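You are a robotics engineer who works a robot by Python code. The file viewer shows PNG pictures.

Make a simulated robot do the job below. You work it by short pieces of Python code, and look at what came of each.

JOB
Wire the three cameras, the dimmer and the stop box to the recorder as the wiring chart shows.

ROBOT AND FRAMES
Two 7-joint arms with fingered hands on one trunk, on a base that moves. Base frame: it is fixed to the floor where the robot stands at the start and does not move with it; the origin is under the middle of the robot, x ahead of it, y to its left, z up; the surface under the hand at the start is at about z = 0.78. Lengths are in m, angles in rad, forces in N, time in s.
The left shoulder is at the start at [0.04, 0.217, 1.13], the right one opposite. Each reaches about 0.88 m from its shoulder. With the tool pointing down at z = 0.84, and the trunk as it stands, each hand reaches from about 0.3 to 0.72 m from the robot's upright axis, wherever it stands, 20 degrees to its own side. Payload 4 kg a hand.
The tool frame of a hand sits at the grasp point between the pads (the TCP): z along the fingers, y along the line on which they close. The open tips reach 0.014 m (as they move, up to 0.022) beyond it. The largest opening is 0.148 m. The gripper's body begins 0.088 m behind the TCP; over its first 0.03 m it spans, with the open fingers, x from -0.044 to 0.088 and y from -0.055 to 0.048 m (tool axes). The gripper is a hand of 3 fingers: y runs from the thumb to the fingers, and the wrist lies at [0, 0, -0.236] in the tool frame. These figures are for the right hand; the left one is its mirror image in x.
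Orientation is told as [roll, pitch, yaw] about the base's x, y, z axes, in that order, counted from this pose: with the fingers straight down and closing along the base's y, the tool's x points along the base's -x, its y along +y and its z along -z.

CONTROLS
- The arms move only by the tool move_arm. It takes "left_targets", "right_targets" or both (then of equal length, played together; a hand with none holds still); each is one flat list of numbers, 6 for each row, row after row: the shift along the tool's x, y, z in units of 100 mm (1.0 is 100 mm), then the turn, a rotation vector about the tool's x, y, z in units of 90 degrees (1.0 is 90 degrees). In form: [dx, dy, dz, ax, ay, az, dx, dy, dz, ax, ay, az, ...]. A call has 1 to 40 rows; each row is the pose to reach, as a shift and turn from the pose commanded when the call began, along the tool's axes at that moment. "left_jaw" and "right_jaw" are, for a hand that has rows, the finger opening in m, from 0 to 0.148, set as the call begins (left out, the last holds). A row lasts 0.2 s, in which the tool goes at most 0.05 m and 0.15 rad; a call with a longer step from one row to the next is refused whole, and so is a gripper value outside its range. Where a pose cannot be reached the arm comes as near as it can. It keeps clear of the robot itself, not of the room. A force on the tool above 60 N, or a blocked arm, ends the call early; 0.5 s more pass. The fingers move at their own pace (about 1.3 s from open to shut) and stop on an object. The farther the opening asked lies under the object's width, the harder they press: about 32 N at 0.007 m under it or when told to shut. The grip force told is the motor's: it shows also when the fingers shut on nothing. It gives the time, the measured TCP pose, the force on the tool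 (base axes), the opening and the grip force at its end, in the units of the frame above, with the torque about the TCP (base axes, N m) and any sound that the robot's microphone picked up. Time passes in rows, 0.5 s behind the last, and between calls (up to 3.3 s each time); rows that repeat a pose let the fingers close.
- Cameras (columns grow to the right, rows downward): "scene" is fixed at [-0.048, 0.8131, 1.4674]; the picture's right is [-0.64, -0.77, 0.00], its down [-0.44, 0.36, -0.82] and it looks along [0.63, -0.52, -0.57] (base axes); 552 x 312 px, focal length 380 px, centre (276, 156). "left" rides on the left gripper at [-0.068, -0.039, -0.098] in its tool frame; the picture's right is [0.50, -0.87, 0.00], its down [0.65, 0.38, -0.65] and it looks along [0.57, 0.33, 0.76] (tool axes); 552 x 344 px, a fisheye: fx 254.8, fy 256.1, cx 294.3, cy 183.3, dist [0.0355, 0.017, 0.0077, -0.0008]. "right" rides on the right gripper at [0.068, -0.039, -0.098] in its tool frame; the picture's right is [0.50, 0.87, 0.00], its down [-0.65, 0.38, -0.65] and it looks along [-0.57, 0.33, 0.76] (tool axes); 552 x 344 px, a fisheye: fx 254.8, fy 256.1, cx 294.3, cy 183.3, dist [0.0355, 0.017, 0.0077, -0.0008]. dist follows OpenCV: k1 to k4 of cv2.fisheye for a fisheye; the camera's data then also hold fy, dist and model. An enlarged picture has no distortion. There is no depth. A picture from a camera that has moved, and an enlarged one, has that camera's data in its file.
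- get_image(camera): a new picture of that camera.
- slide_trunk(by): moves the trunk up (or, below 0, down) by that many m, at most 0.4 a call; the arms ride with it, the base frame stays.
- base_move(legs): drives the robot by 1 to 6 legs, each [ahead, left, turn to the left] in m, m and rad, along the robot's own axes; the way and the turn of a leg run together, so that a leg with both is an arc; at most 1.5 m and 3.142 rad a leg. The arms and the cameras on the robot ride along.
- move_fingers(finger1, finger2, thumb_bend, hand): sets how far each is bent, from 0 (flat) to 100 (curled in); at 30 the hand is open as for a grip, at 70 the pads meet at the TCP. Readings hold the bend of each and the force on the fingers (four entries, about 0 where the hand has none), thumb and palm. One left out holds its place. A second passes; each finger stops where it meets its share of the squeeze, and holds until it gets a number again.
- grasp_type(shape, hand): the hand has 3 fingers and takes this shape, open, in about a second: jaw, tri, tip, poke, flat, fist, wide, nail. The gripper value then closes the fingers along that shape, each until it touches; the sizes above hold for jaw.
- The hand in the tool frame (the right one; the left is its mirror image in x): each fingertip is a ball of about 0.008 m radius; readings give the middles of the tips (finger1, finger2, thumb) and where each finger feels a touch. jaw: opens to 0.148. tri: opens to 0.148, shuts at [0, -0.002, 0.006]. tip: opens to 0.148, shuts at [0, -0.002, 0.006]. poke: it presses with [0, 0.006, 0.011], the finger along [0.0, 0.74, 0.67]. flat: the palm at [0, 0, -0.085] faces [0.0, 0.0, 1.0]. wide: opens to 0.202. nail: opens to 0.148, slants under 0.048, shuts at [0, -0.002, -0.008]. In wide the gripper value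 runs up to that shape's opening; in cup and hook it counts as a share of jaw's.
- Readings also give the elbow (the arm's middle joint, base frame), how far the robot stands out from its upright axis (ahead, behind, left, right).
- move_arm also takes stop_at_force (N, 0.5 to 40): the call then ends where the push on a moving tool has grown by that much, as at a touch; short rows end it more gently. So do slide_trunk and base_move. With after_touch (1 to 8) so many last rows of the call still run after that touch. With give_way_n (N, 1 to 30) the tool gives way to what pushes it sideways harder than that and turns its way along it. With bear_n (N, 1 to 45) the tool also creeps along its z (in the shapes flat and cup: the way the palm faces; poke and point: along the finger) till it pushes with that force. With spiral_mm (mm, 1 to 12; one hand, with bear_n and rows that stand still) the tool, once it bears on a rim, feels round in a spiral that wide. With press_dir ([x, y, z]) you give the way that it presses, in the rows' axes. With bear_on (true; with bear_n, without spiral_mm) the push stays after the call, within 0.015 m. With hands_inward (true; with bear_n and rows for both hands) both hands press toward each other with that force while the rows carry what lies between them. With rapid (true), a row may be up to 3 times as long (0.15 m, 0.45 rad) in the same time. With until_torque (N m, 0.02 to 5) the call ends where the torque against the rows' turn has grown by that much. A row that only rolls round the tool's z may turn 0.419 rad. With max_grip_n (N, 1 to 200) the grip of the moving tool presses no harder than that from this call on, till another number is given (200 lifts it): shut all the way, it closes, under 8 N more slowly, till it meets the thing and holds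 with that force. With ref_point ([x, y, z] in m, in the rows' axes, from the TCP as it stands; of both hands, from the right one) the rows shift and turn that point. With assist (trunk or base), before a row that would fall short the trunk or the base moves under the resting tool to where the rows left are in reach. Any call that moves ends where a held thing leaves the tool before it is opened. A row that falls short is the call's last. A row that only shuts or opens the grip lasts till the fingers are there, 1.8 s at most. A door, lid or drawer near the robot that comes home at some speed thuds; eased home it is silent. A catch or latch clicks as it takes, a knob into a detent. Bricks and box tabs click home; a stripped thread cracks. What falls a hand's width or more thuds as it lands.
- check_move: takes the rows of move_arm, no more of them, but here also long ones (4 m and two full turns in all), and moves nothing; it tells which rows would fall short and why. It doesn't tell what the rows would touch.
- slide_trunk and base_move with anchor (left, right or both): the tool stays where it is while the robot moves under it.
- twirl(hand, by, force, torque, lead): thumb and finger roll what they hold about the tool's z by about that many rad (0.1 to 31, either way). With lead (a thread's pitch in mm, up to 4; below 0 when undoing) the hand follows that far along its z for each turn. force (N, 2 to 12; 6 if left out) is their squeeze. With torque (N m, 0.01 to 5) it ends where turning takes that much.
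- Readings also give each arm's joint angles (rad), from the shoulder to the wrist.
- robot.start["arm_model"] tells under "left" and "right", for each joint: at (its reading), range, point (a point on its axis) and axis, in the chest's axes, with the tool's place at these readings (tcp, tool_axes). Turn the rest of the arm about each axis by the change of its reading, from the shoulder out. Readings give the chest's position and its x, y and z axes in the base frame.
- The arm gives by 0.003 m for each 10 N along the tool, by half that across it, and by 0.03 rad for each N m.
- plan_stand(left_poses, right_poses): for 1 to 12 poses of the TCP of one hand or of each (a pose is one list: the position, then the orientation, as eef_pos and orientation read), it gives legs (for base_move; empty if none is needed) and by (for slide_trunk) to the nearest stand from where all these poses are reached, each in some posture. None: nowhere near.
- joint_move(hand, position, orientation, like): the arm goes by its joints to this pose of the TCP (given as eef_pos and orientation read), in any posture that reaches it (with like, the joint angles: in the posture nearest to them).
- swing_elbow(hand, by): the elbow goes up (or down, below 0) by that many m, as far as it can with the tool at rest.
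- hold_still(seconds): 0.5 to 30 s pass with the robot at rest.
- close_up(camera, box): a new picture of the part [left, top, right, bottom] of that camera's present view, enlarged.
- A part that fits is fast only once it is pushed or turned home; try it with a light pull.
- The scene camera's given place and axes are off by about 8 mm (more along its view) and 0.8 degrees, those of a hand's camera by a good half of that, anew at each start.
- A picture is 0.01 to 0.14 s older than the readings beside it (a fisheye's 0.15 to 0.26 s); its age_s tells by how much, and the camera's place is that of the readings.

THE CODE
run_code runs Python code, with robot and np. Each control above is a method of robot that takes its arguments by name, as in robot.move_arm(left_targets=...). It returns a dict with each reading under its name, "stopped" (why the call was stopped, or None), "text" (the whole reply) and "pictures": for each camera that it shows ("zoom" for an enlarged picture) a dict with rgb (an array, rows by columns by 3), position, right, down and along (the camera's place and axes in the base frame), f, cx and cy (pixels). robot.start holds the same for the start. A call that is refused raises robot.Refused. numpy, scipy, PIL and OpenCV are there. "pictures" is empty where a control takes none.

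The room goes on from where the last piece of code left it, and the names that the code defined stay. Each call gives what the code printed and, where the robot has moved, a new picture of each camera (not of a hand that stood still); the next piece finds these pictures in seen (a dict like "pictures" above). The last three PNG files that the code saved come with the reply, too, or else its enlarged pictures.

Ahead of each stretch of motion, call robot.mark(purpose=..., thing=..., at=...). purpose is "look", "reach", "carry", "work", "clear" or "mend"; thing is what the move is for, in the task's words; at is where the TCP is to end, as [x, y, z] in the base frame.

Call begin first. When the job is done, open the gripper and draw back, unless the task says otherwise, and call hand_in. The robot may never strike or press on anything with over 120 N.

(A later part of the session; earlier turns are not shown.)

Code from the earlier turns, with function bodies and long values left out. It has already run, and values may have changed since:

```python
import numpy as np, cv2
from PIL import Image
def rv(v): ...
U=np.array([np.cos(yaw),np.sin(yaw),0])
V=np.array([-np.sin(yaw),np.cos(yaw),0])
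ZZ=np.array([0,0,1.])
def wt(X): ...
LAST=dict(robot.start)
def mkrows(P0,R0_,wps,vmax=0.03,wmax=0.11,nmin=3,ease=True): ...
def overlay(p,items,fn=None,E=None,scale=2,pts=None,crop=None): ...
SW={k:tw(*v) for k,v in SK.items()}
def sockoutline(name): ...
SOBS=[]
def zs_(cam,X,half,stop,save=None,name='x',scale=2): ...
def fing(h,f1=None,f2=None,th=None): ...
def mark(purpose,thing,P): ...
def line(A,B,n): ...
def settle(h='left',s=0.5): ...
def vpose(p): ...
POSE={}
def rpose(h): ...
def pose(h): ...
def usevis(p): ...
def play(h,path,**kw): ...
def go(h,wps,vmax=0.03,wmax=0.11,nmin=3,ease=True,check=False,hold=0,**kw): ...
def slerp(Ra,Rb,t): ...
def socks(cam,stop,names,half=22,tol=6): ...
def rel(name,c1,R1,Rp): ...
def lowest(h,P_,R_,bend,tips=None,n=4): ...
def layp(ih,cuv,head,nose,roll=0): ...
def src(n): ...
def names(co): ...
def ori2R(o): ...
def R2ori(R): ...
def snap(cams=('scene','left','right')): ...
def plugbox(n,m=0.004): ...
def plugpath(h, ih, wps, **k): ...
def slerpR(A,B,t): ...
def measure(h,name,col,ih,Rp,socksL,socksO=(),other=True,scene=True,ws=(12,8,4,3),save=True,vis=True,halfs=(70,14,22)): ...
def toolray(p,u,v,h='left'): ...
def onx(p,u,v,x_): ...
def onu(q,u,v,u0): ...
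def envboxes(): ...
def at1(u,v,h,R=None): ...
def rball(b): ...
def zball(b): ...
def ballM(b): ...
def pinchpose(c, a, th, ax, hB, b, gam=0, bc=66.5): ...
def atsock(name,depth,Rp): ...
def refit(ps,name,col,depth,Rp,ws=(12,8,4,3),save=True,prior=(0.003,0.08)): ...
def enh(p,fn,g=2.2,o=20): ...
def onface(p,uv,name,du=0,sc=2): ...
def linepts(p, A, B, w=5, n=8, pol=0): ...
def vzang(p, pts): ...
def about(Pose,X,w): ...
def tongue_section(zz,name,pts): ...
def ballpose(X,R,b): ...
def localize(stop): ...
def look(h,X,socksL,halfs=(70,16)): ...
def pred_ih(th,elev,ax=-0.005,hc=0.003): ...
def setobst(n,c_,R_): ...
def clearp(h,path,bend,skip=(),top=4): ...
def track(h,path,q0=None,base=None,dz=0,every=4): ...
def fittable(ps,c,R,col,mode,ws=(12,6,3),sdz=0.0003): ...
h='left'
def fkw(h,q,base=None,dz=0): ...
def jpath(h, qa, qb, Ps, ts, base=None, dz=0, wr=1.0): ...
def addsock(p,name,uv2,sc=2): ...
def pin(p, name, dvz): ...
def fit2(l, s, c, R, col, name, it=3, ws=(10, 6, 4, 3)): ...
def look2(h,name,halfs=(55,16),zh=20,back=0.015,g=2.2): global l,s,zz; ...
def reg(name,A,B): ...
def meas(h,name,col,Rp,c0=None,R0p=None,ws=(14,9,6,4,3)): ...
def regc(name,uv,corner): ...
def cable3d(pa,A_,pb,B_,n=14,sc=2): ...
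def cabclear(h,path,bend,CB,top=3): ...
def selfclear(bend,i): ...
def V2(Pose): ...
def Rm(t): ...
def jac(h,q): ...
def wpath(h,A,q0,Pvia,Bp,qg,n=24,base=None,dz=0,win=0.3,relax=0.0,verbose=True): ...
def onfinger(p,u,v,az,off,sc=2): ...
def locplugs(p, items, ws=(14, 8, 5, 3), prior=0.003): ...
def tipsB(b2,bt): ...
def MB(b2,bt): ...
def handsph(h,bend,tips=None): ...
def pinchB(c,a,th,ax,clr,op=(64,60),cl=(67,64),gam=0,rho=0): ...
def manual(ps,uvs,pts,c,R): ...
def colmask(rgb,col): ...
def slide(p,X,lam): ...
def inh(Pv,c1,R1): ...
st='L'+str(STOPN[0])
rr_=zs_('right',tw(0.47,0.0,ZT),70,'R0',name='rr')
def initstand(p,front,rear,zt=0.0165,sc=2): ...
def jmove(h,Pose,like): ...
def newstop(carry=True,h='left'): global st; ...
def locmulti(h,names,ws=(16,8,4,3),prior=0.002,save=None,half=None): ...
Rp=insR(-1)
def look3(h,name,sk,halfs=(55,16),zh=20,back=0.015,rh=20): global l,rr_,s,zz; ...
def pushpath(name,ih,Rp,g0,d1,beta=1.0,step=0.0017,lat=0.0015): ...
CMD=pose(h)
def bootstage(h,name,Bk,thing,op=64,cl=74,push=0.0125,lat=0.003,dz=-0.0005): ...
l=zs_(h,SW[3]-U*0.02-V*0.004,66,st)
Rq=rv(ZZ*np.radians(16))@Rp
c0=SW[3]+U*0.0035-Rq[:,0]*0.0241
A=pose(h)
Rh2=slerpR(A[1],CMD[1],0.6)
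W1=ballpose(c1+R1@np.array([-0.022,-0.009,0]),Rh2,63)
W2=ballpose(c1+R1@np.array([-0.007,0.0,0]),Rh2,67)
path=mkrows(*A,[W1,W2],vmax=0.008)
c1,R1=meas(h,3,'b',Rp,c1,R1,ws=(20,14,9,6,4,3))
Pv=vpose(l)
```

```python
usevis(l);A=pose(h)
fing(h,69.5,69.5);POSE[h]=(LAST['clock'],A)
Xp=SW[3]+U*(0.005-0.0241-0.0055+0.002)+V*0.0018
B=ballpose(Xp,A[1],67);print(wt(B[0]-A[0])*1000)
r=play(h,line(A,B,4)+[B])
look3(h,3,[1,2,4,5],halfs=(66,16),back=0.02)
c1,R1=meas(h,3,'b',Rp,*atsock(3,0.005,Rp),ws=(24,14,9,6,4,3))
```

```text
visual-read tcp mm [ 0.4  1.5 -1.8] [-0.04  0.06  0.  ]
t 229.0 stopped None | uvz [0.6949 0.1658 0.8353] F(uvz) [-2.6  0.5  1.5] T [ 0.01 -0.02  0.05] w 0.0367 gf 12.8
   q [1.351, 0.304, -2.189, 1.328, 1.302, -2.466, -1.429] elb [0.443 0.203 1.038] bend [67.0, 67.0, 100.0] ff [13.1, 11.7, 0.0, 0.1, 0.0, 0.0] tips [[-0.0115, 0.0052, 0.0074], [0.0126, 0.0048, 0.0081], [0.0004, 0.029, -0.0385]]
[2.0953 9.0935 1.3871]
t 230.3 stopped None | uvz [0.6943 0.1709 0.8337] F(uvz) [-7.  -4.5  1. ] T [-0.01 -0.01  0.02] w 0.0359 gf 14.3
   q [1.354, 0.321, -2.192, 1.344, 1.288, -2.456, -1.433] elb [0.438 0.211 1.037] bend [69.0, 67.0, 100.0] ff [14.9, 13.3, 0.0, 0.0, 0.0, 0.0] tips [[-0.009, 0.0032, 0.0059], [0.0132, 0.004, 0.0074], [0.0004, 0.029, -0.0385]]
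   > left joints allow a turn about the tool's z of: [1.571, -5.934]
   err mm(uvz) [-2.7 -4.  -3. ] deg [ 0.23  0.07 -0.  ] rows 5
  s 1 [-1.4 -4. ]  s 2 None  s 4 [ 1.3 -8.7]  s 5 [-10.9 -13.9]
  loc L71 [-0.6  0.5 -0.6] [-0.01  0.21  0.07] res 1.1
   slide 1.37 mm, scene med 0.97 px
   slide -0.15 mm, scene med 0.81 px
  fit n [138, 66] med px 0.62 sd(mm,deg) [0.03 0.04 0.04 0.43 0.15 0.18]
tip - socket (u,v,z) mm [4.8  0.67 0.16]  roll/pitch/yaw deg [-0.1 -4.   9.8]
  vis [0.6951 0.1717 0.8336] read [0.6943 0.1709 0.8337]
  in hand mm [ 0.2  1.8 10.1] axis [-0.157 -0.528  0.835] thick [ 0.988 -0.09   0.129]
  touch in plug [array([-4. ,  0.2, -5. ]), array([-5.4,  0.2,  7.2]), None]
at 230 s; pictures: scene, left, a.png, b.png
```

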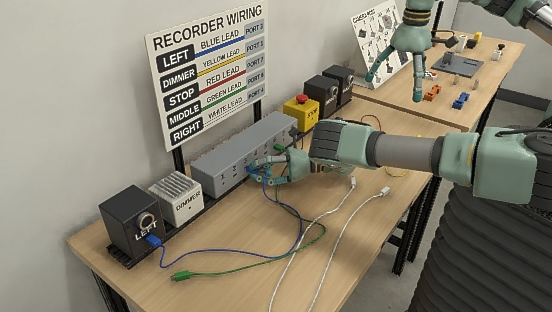

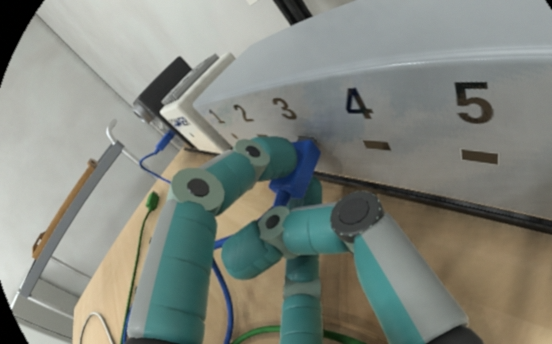

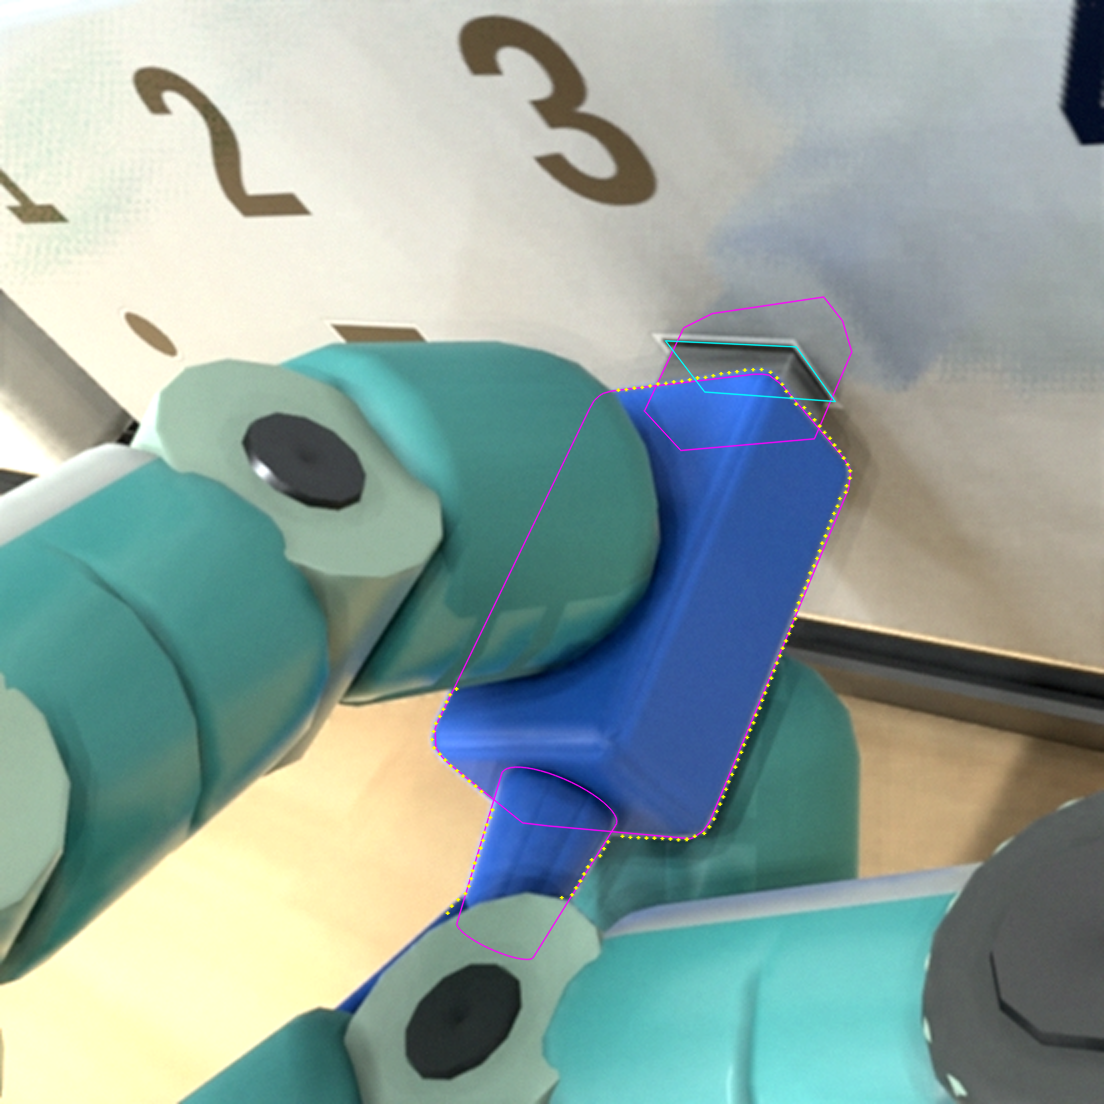

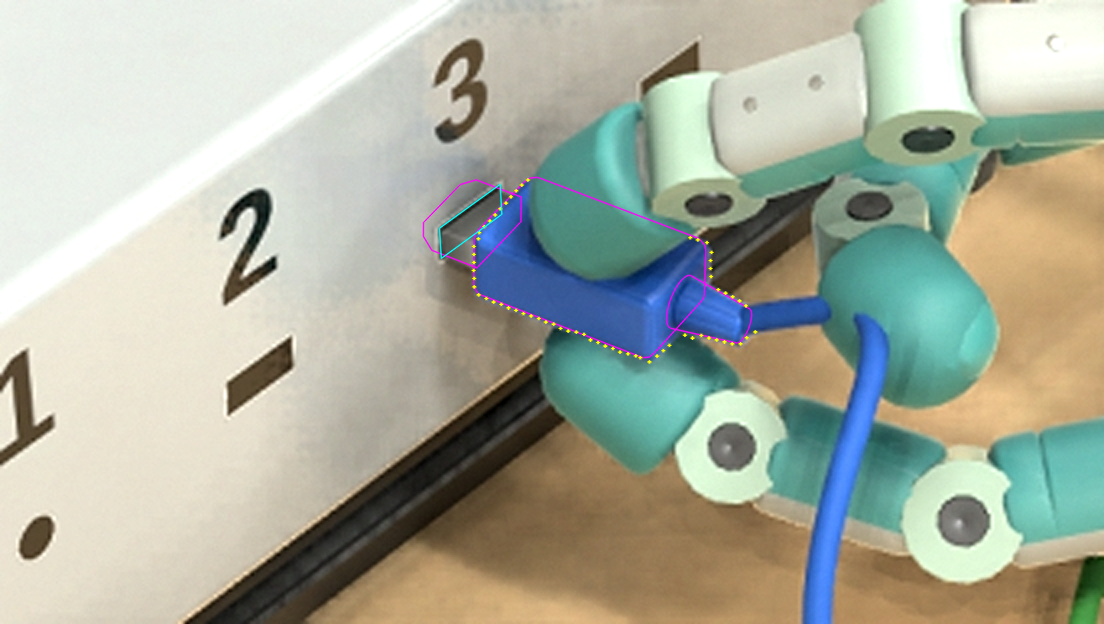

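```python
A=pose(h);print(wt(A[0]))
B=about(A,SW[3]+U*0.002,ZZ*np.radians(-8.5)+V*np.radians(4.0));print(wt(B[0]-A[0])*1000)
C_=(B[0]+U*0.008,B[1])
path=line(A,B,3)+line(B,C_,5);clearp(h,path,[68,68,100],skip=['b2'],top=2)
mark('work','press the blue plug home in recorder port 3',C_[0])
r=play(h,path)
look3(h,3,[1,2,4,5],halfs=(66,16),back=0.02)
c1,R1=meas(h,3,'b',Rp,*atsock(3,0.008,Rp),ws=(24,14,9,6,4,3))
```

```text
[0.6979 0.1759 0.8343]
[-0.7487  3.6804  1.732 ]
   plugs mm: [('w1', 18.1, 'wrist', 0), ('in6', 28.0, 'thbase', 0)]
   clearance mm: [('rec', np.float64(2.9), 'f1tip', 7), ('table', np.float64(12.0), 'f2pip', 0), ('rail', np.float64(21.6), 'f2tip', 7)]
t 232.1 stopped None | uvz [0.7009 0.1769 0.8374] F(uvz) [-11.1   0.2   0.8] T [ 0.06 -0.01  0.05] w 0.0336 gf 13.8
   q [1.367, 0.438, -2.15, 1.501, 1.061, -2.328, -1.63] elb [0.441 0.255 1.043] bend [70.0, 65.0, 100.0] ff [14.5, 12.7, 0.1, 0.1, 0.1, 0.0] tips [[-0.0075, 0.0064, 0.0047], [0.0139, 0.005, 0.008], [0.0004, 0.029, -0.0385]]
   > left joints allow a turn about the tool's z of: [1.396, -6.283]
   err mm(uvz) [-0.6  2.3  2. ] deg [-0.62 -0.43  0.31] rows 8
  s 1 None  s 2 [-69.4  23.5]  s 4 [ 16.7 -22.5]  s 5 [ 12.8 -28.9]
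  loc L72 [-0.4 -0.2  4.8] [0.58 1.64 1.32] res 23.3
   slide -0.78 mm, scene med 1.10 px
   slide 0.02 mm, scene med 0.97 px
  fit n [134, 48] med px 0.51 sd(mm,deg) [0.04 0.05 0.04 0.41 0.18 0.2 ]
tip - socket (u,v,z) mm [ 8.58 -1.89 -1.88]  roll/pitch/yaw deg [-1.9 -1.5 -8.6]
  vis [0.7033 0.1786 0.8339] read [0.7009 0.1769 0.8374]
  in hand mm [2.  4.3 5.1] axis [-0.189 -0.643  0.742] thick [ 0.982 -0.133  0.134]
  touch in plug [array([ 1.1, -3.3, -4.7]), array([ 0. , -3.7,  7. ]), None]
at 232 s; pictures: scene, left, a.png, b.png
```

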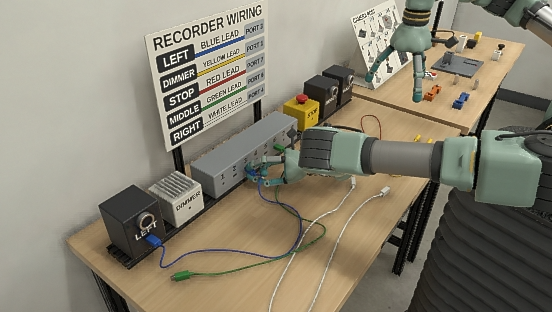

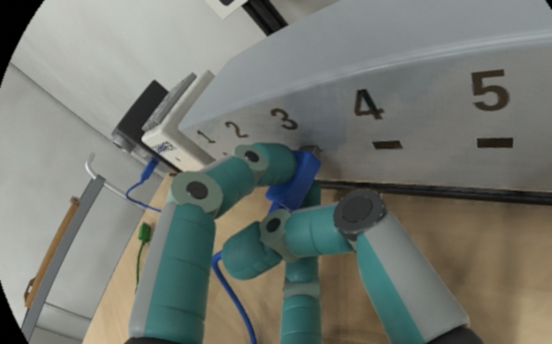

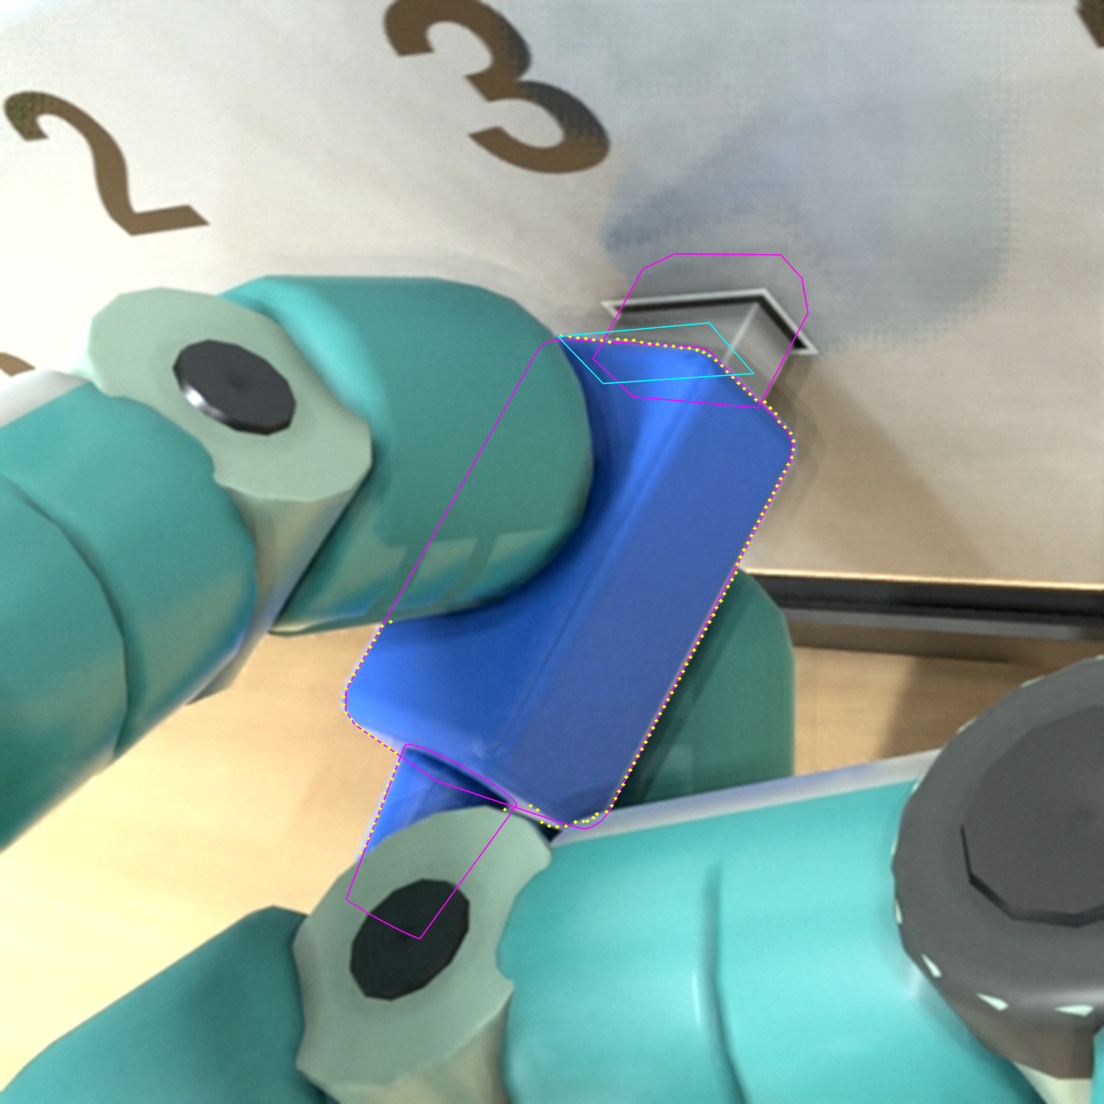

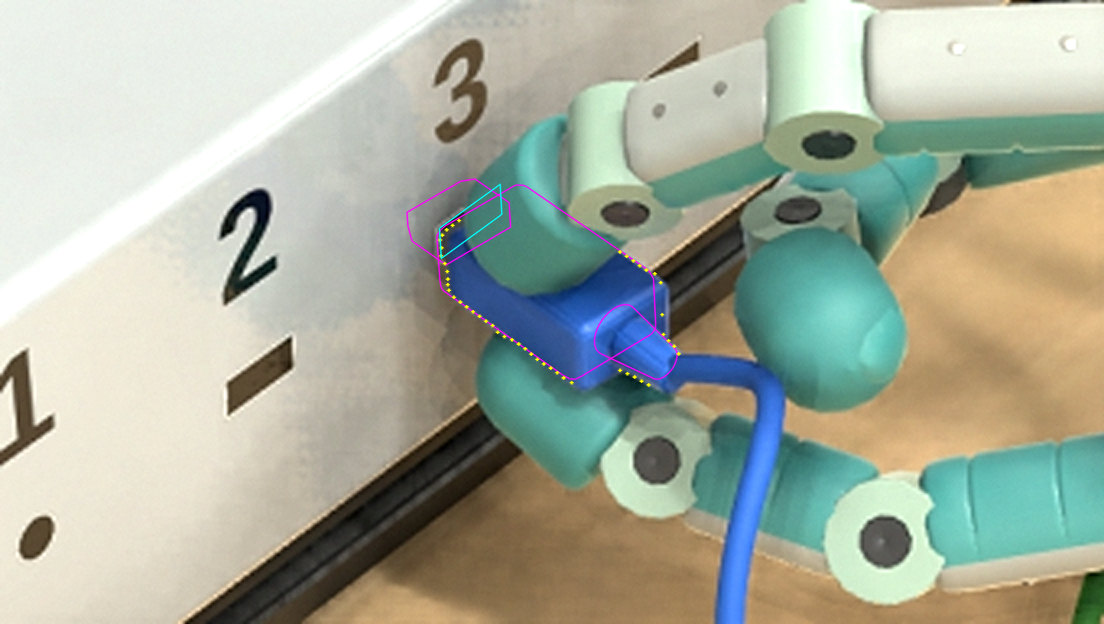

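```python
SOBS[:]=[o_ for o_ in SOBS if not(o_[0].get('stop')==st and o_[1]==2)]
SOBS.append((l,3,(np.array([(601+820)/2,(303+354)/2])+0.5)/2-0.5));localize(st)
c1,R1=meas(h,3,'b',Rp,c1-U*0.002,R1,ws=(24,14,9,6,4,3));print('cmd',wt(pose(h)[0]))
```

```text
loc L72 [-0.5  1.   0.3] [0.04 0.05 0.17] res 4.4
   slide 2.97 mm, scene med 2.24 px
   slide -0.22 mm, scene med 1.84 px
   slide 0.32 mm, scene med 2.16 px
  fit n [132, 60] med px 0.66 sd(mm,deg) [0.04 0.06 0.05 0.5  0.23 0.26]
tip - socket (u,v,z) mm [ 5.6   1.28 -1.01]  roll/pitch/yaw deg [-2.2 -0.7 -5.9]
  vis [0.7003 0.1804 0.8353] read [0.7009 0.1769 0.8374]
  in hand mm [2.2 4.3 5.3] axis [-0.169 -0.635  0.754] thick [ 0.985 -0.135  0.108]
  touch in plug [array([ 1. , -3.1, -5. ]), array([ 0.1, -3.7,  6.8]), None]
cmd [0.7051 0.1796 0.8361]
at 232 s; pictures: a.png, b.png
```

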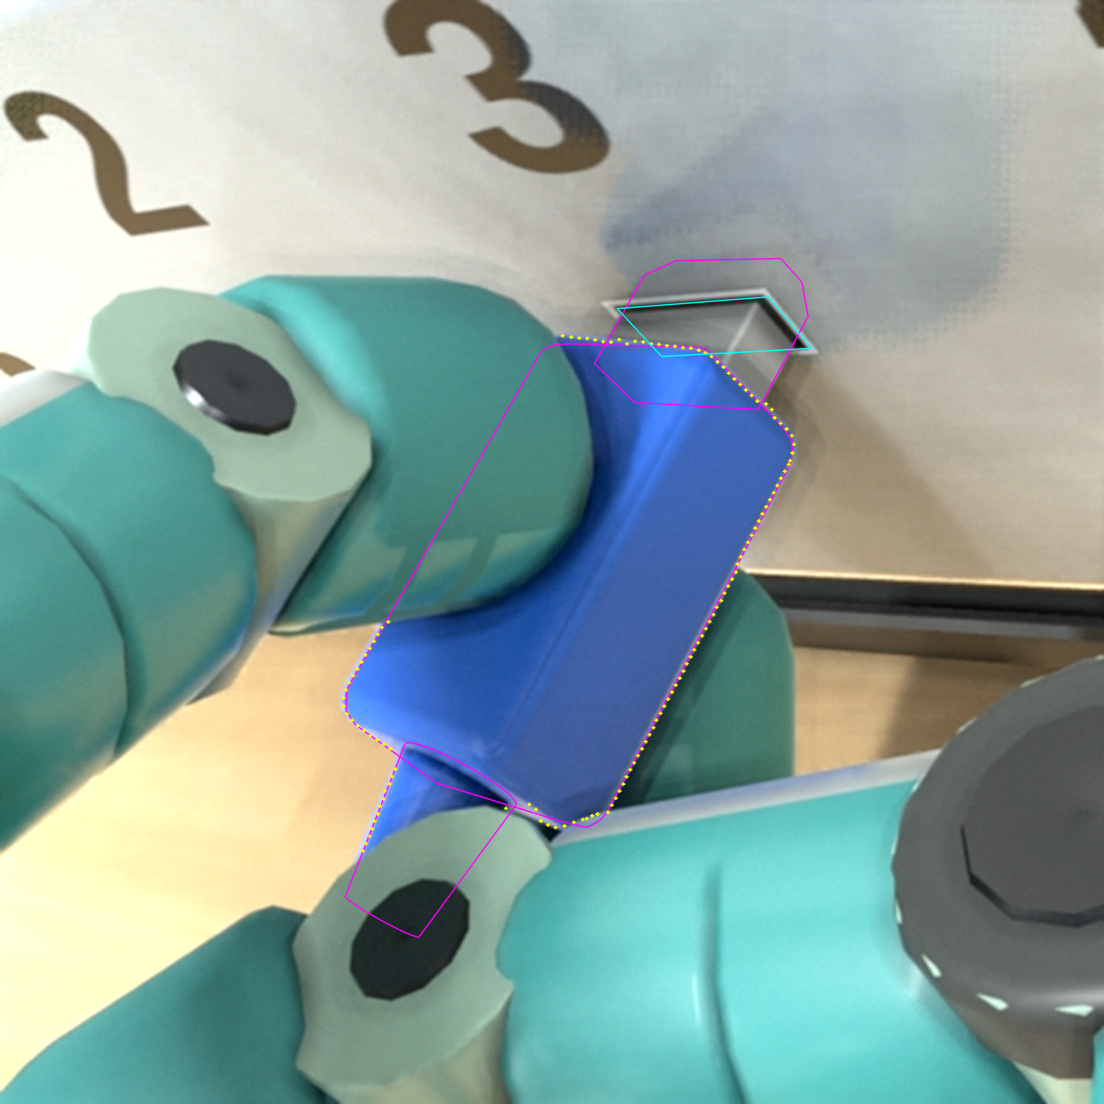

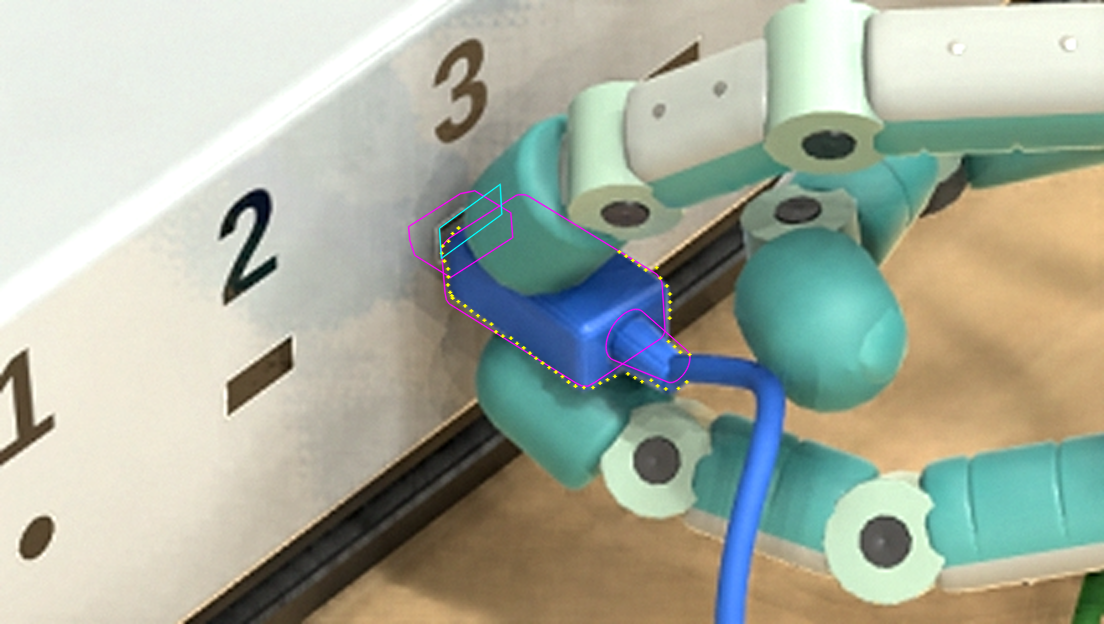

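```python
h='left'
snap()
X=SW[3]-U*0.015
l2=zs_(h,X,70,st,name='l');s2=zs_('scene',X,22,'S',name='s');rr2=zs_('right',X,24,'R0b',name='rr')
rel(3,c1,R1,Rp)
overlay(enh(l2,None,1.8,5),[(c1,R1,'b')],'a',pts=[sockoutline(3)]);overlay(enh(s2,None,1.8,5),[(c1,R1,'b')],'b',pts=[sockoutline(3)]);overlay(enh(rr2,None,1.8,5),[(c1,R1,'b')],'c',pts=[sockoutline(3)])
print(wt(pose(h)[0]),wt(rpose(h)[0]),wt(c1))
```

```text
tip - socket (u,v,z) mm [ 5.6   1.28 -1.01]  roll/pitch/yaw deg [-2.2 -0.7 -5.9]
[0.7051 0.1796 0.8361] [0.7009 0.1769 0.8374] [0.7019 0.187  0.8329]
at 232 s; pictures: a.png, b.png, c.png
```

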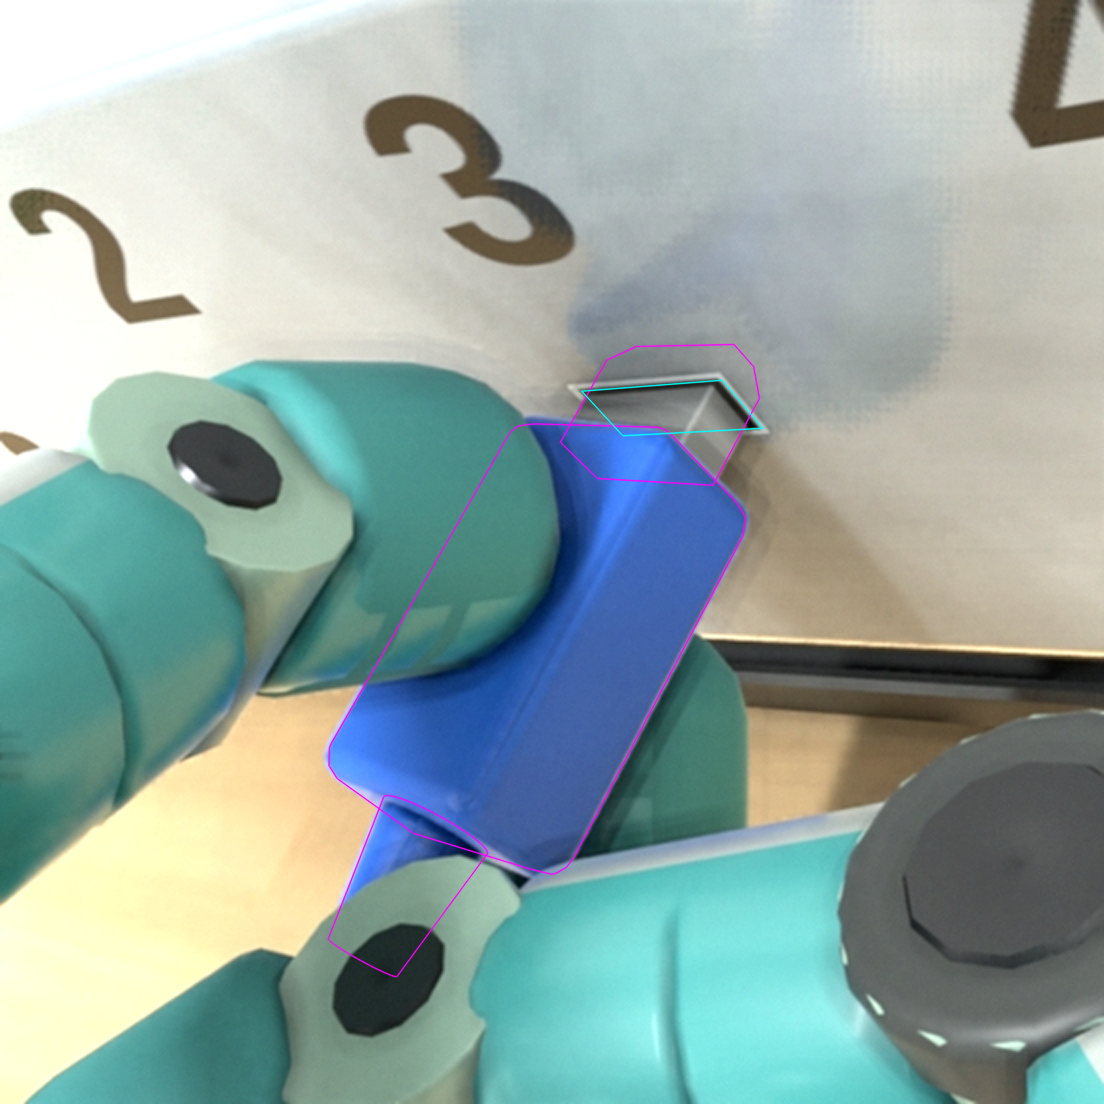

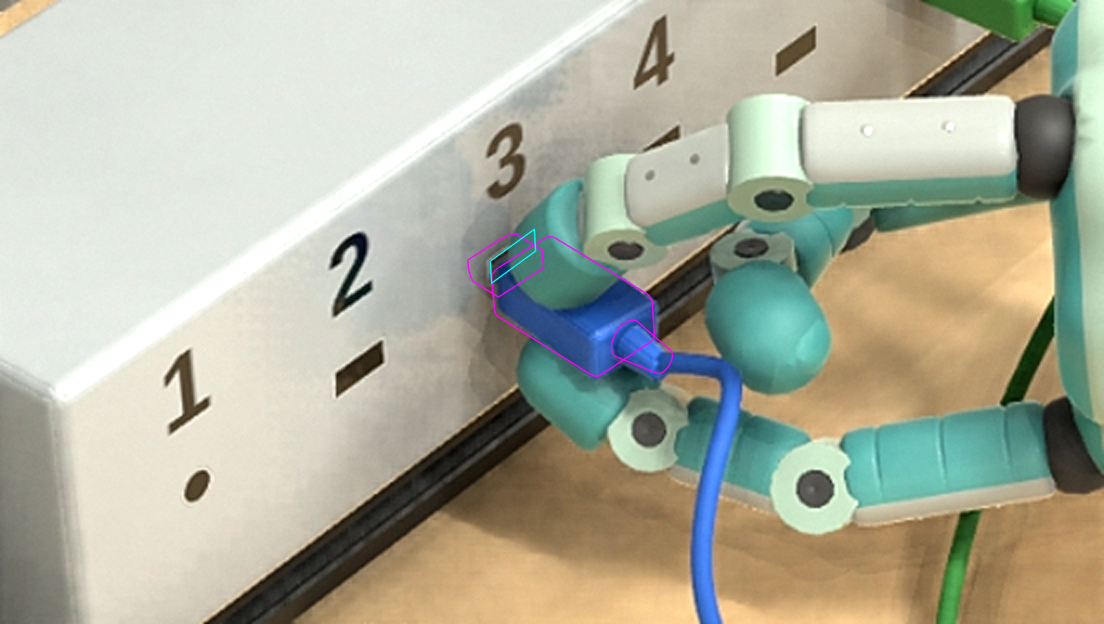

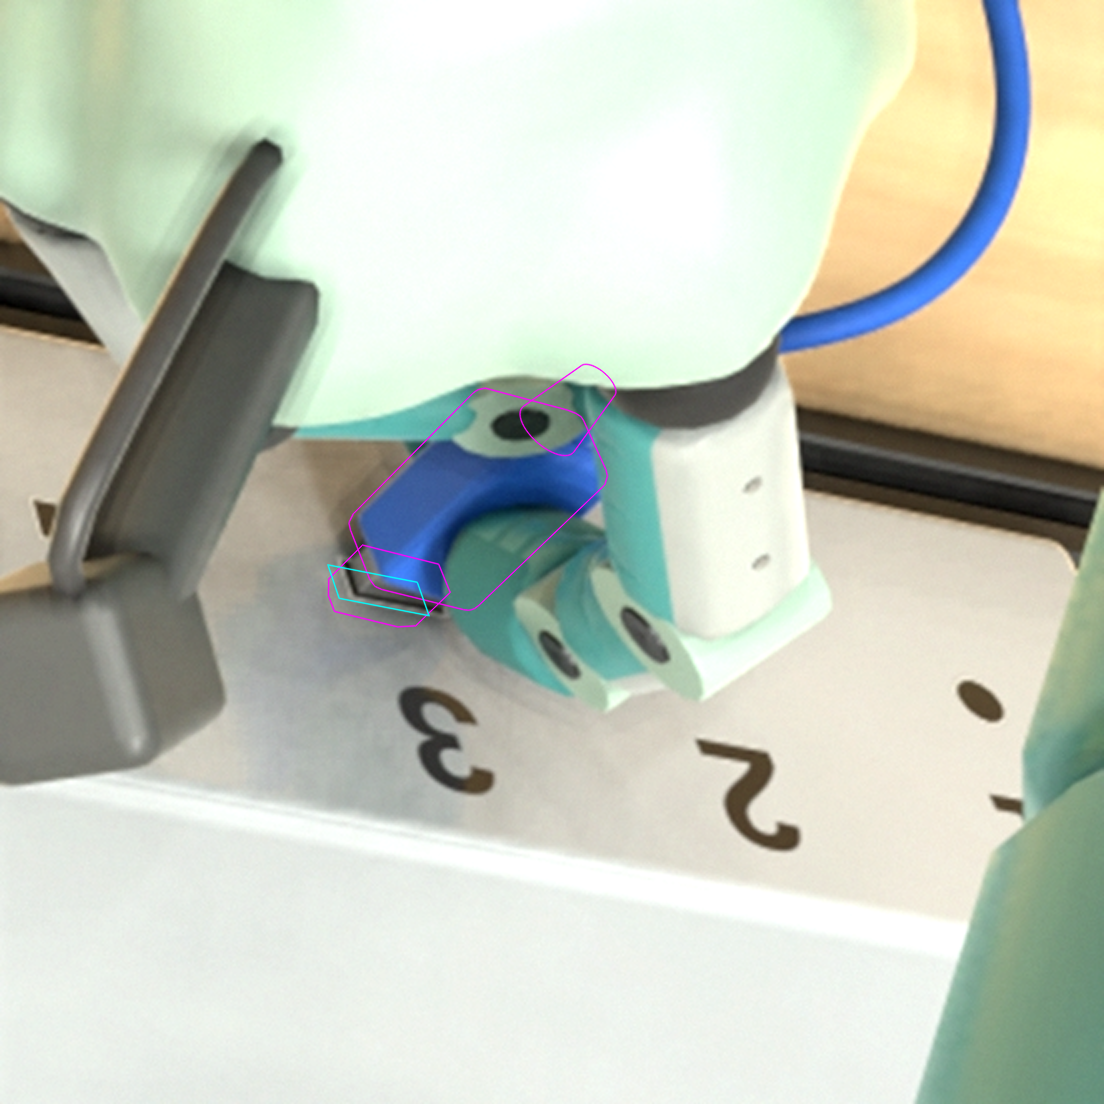

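```python
P0,R0_=pose(h)
A=(P0-V*0.0018+U*0.0003+ZZ*0.0003,R0_);B=(P0-V*0.0024+U*0.0058+ZZ*0.0005,R0_)
mark('work','blue plug into port 3',B[0])
r=play(h,[A]+line(A,B,4))
print(LAST[h+'_touch'])
```

```text
t 233.5 stopped stopped in row 5 (left hand): the held thing left the tool; the commanded pose is now the measured one | uvz [0.7034 0.1773 0.8353] F(uvz) [-4.3  0.9  0.1] T [-0.02 -0.1   0.03] w 0.0403 gf 6.7
   q [1.365, 0.433, -2.15, 1.484, 1.058, -2.316, -1.639] elb [0.442 0.247 1.045] bend [66.0, 68.0, 100.0] ff [8.8, 5.0, 0.0, 0.0, 0.0, 0.0] tips [[-0.0136, 0.0039, 0.0083], [0.0092, 0.0062, 0.0076], [-0.0003, 0.0283, -0.0399]]
   > left joints allow a turn about the tool's z of: [1.396, -6.283]
   > stopped in row 5 (left hand): the held thing left the tool; the commanded pose is now the measured one
   err mm(uvz) [-3.3  2.8 -2.6] deg [-0.22  0.09 -0.11] rows 5
[[-0.0116, 0.0021, 0.0123], [0.0039, 0.0053, 0.0076], None]
at 233 s; pictures: scene, left
```

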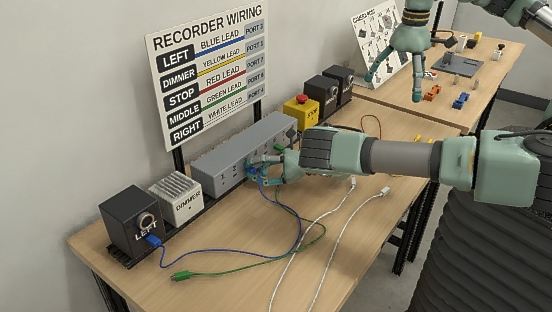

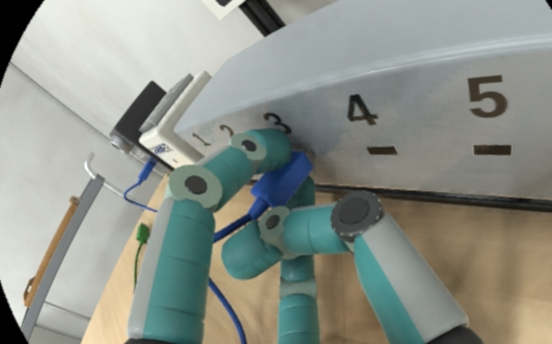

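```python
look3(h,3,[4,5,6])
c_,R_=about((c1,R1),SW[3],ZZ*np.radians(-8))
c2,R2=meas(h,3,'b',Rp,c_,R_)
Image.fromarray(cv2.resize(enh(rr_,None,1.8,5)['rgb'],None,fx=2,fy=2)).save('c.png')
```

```text
s 4 [38.  -4.3]  s 5 [18.1 -3.8]
  loc L73 [-2.5  0.4 -2. ] [-0.03 -0.06 -0.  ] res 0.4
   slide -0.19 mm, scene med 2.20 px
  fit n [87, 38] med px 1.24 sd(mm,deg) [0.08 0.08 0.06 0.4  0.18 0.24]
tip - socket (u,v,z) mm [ 5.63  6.39 -3.46]  roll/pitch/yaw deg [-5.3 12.6  4.9]
  vis [0.7013 0.1766 0.8374] read [0.7034 0.1773 0.8353]
  in hand mm [1.2 8.4 7.4] axis [ 0.071 -0.502  0.862] thick [ 0.992 -0.057 -0.115]
  touch in plug [array([  6.5,   4.4, -12.8]), array([1.9, 2.3, 2.9]), None]
at 233 s; pictures: a.png, b.png, c.png
```

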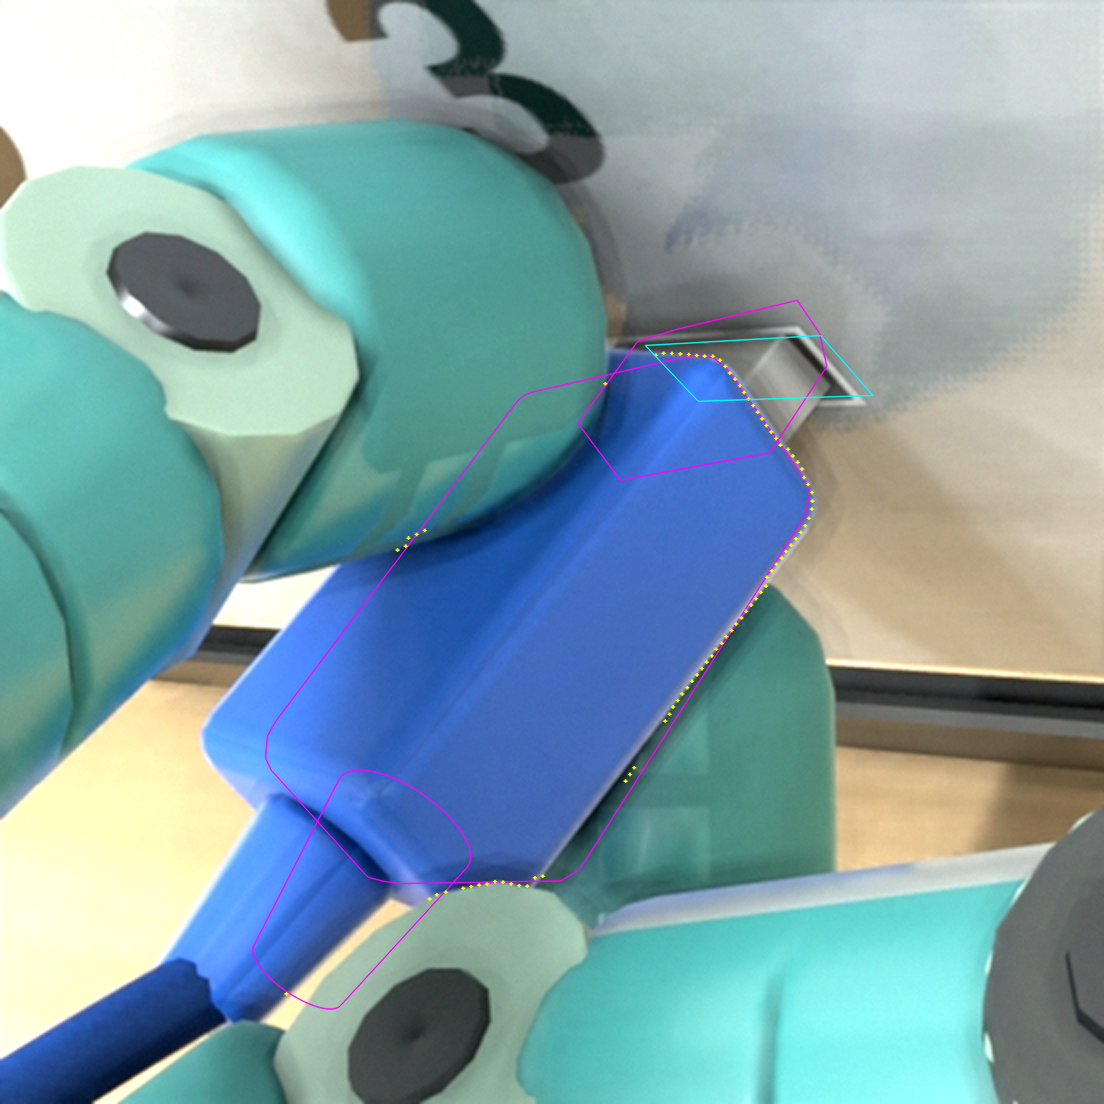

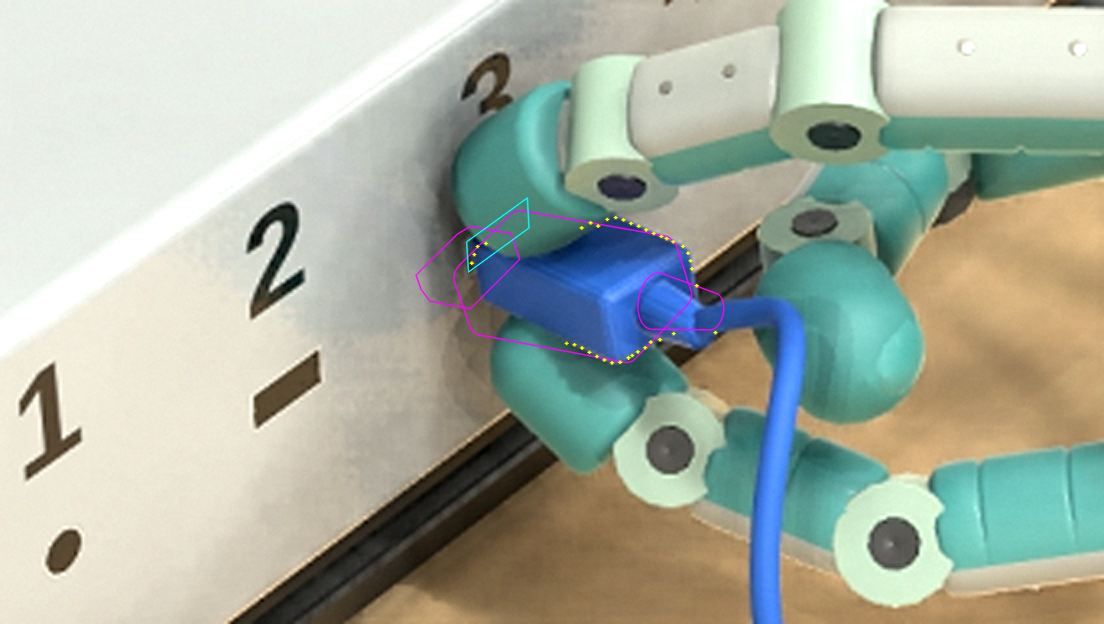

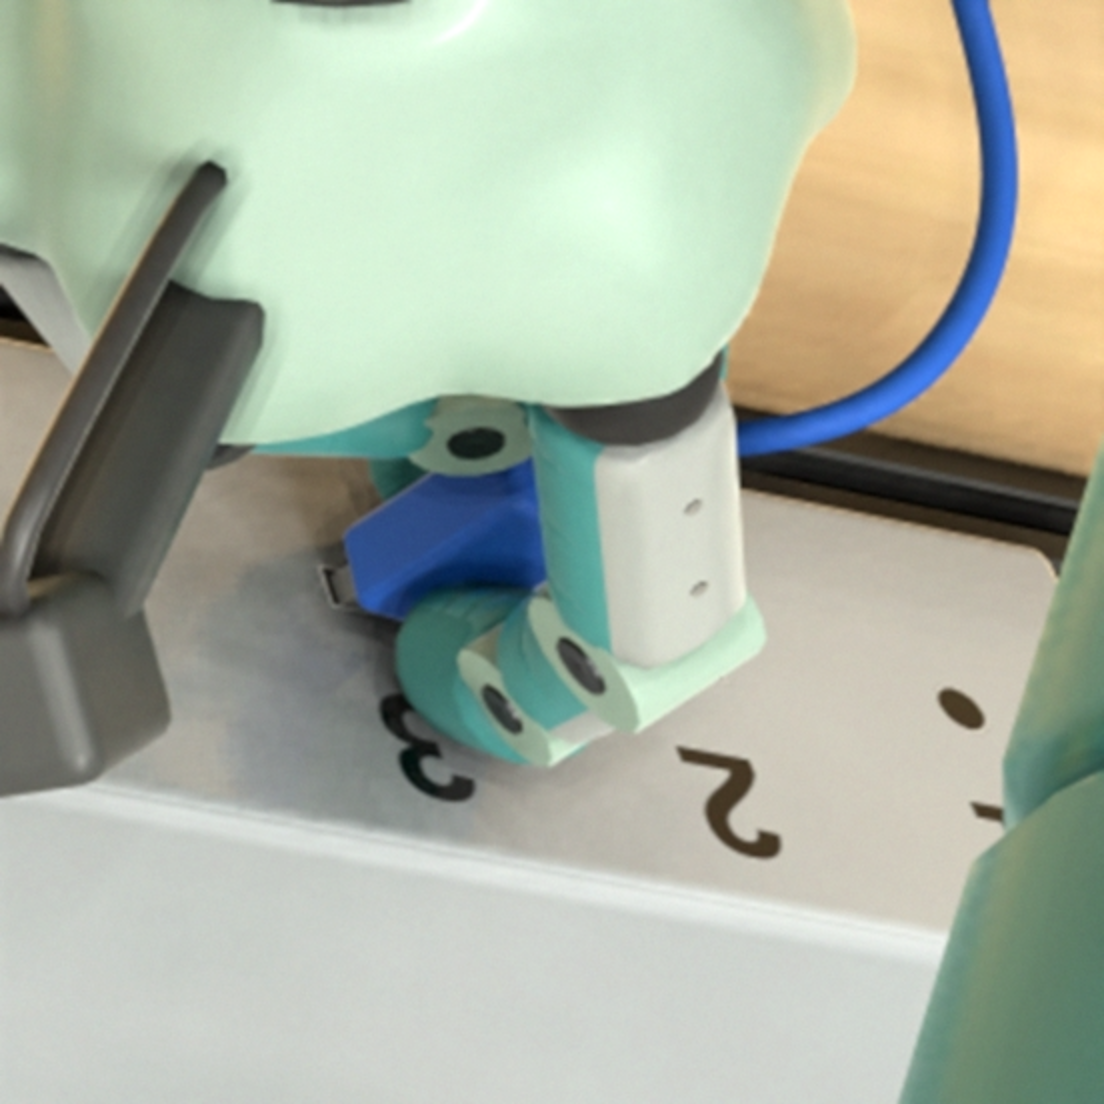

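```python
settle(h);print(LAST[h+'_touch'])
look3(h,3,[4,5])
c_,R_=about((c1,R1),SW[3],ZZ*np.radians(-11))
c2,R2=meas(h,3,'b',Rp,c_,R_)
Image.fromarray(cv2.resize(enh(rr_,None,1.8,5)['rgb'],None,fx=2,fy=2)).save('c.png')
```

```text
t 234.0 stopped None | uvz [0.7033 0.1774 0.8352] F(uvz) [-3.5 -0.1  1. ] T [-0.02 -0.07  0.06] w 0.0397 gf 6.4
   q [1.365, 0.433, -2.15, 1.485, 1.056, -2.314, -1.639] elb [0.442 0.251 1.041] bend [66.0, 68.0, 100.0] ff [7.8, 4.7, 0.0, 0.1, 0.0, 0.1] tips [[-0.0136, 0.0039, 0.0083], [0.0092, 0.0062, 0.0076], [0.0002, 0.0278, -0.0392]]
[[-0.0124, 0.0017, 0.0123], [0.0043, 0.0055, 0.0076], None]
  s 4 [ 42.3 -11.4]  s 5 [ 21.8 -11.9]
  loc L74 [-2.7  0.7 -2.2] [-0.06 -0.05 -0.01] res 0.4
   slide 4.64 mm, scene med 1.23 px
   slide -0.13 mm, scene med 1.93 px
  fit n [206, 59] med px 1.03 sd(mm,deg) [0.03 0.05 0.04 0.36 0.19 0.25]
tip - socket (u,v,z) mm [4.61 1.25 0.35]  roll/pitch/yaw deg [-1.5  9.1 -5.3]
  vis [0.7028 0.1799 0.8346] read [0.7033 0.1774 0.8352]
  in hand mm [-3.4  6.9  2. ] axis [ 0.003 -0.642  0.767] thick [ 1.    -0.021 -0.022]
  touch in plug [array([11.2, -2.3, -9.1]), array([ 5.2, -2.7,  7.6]), None]
at 234 s; pictures: scene, a.png, b.png, c.png
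```

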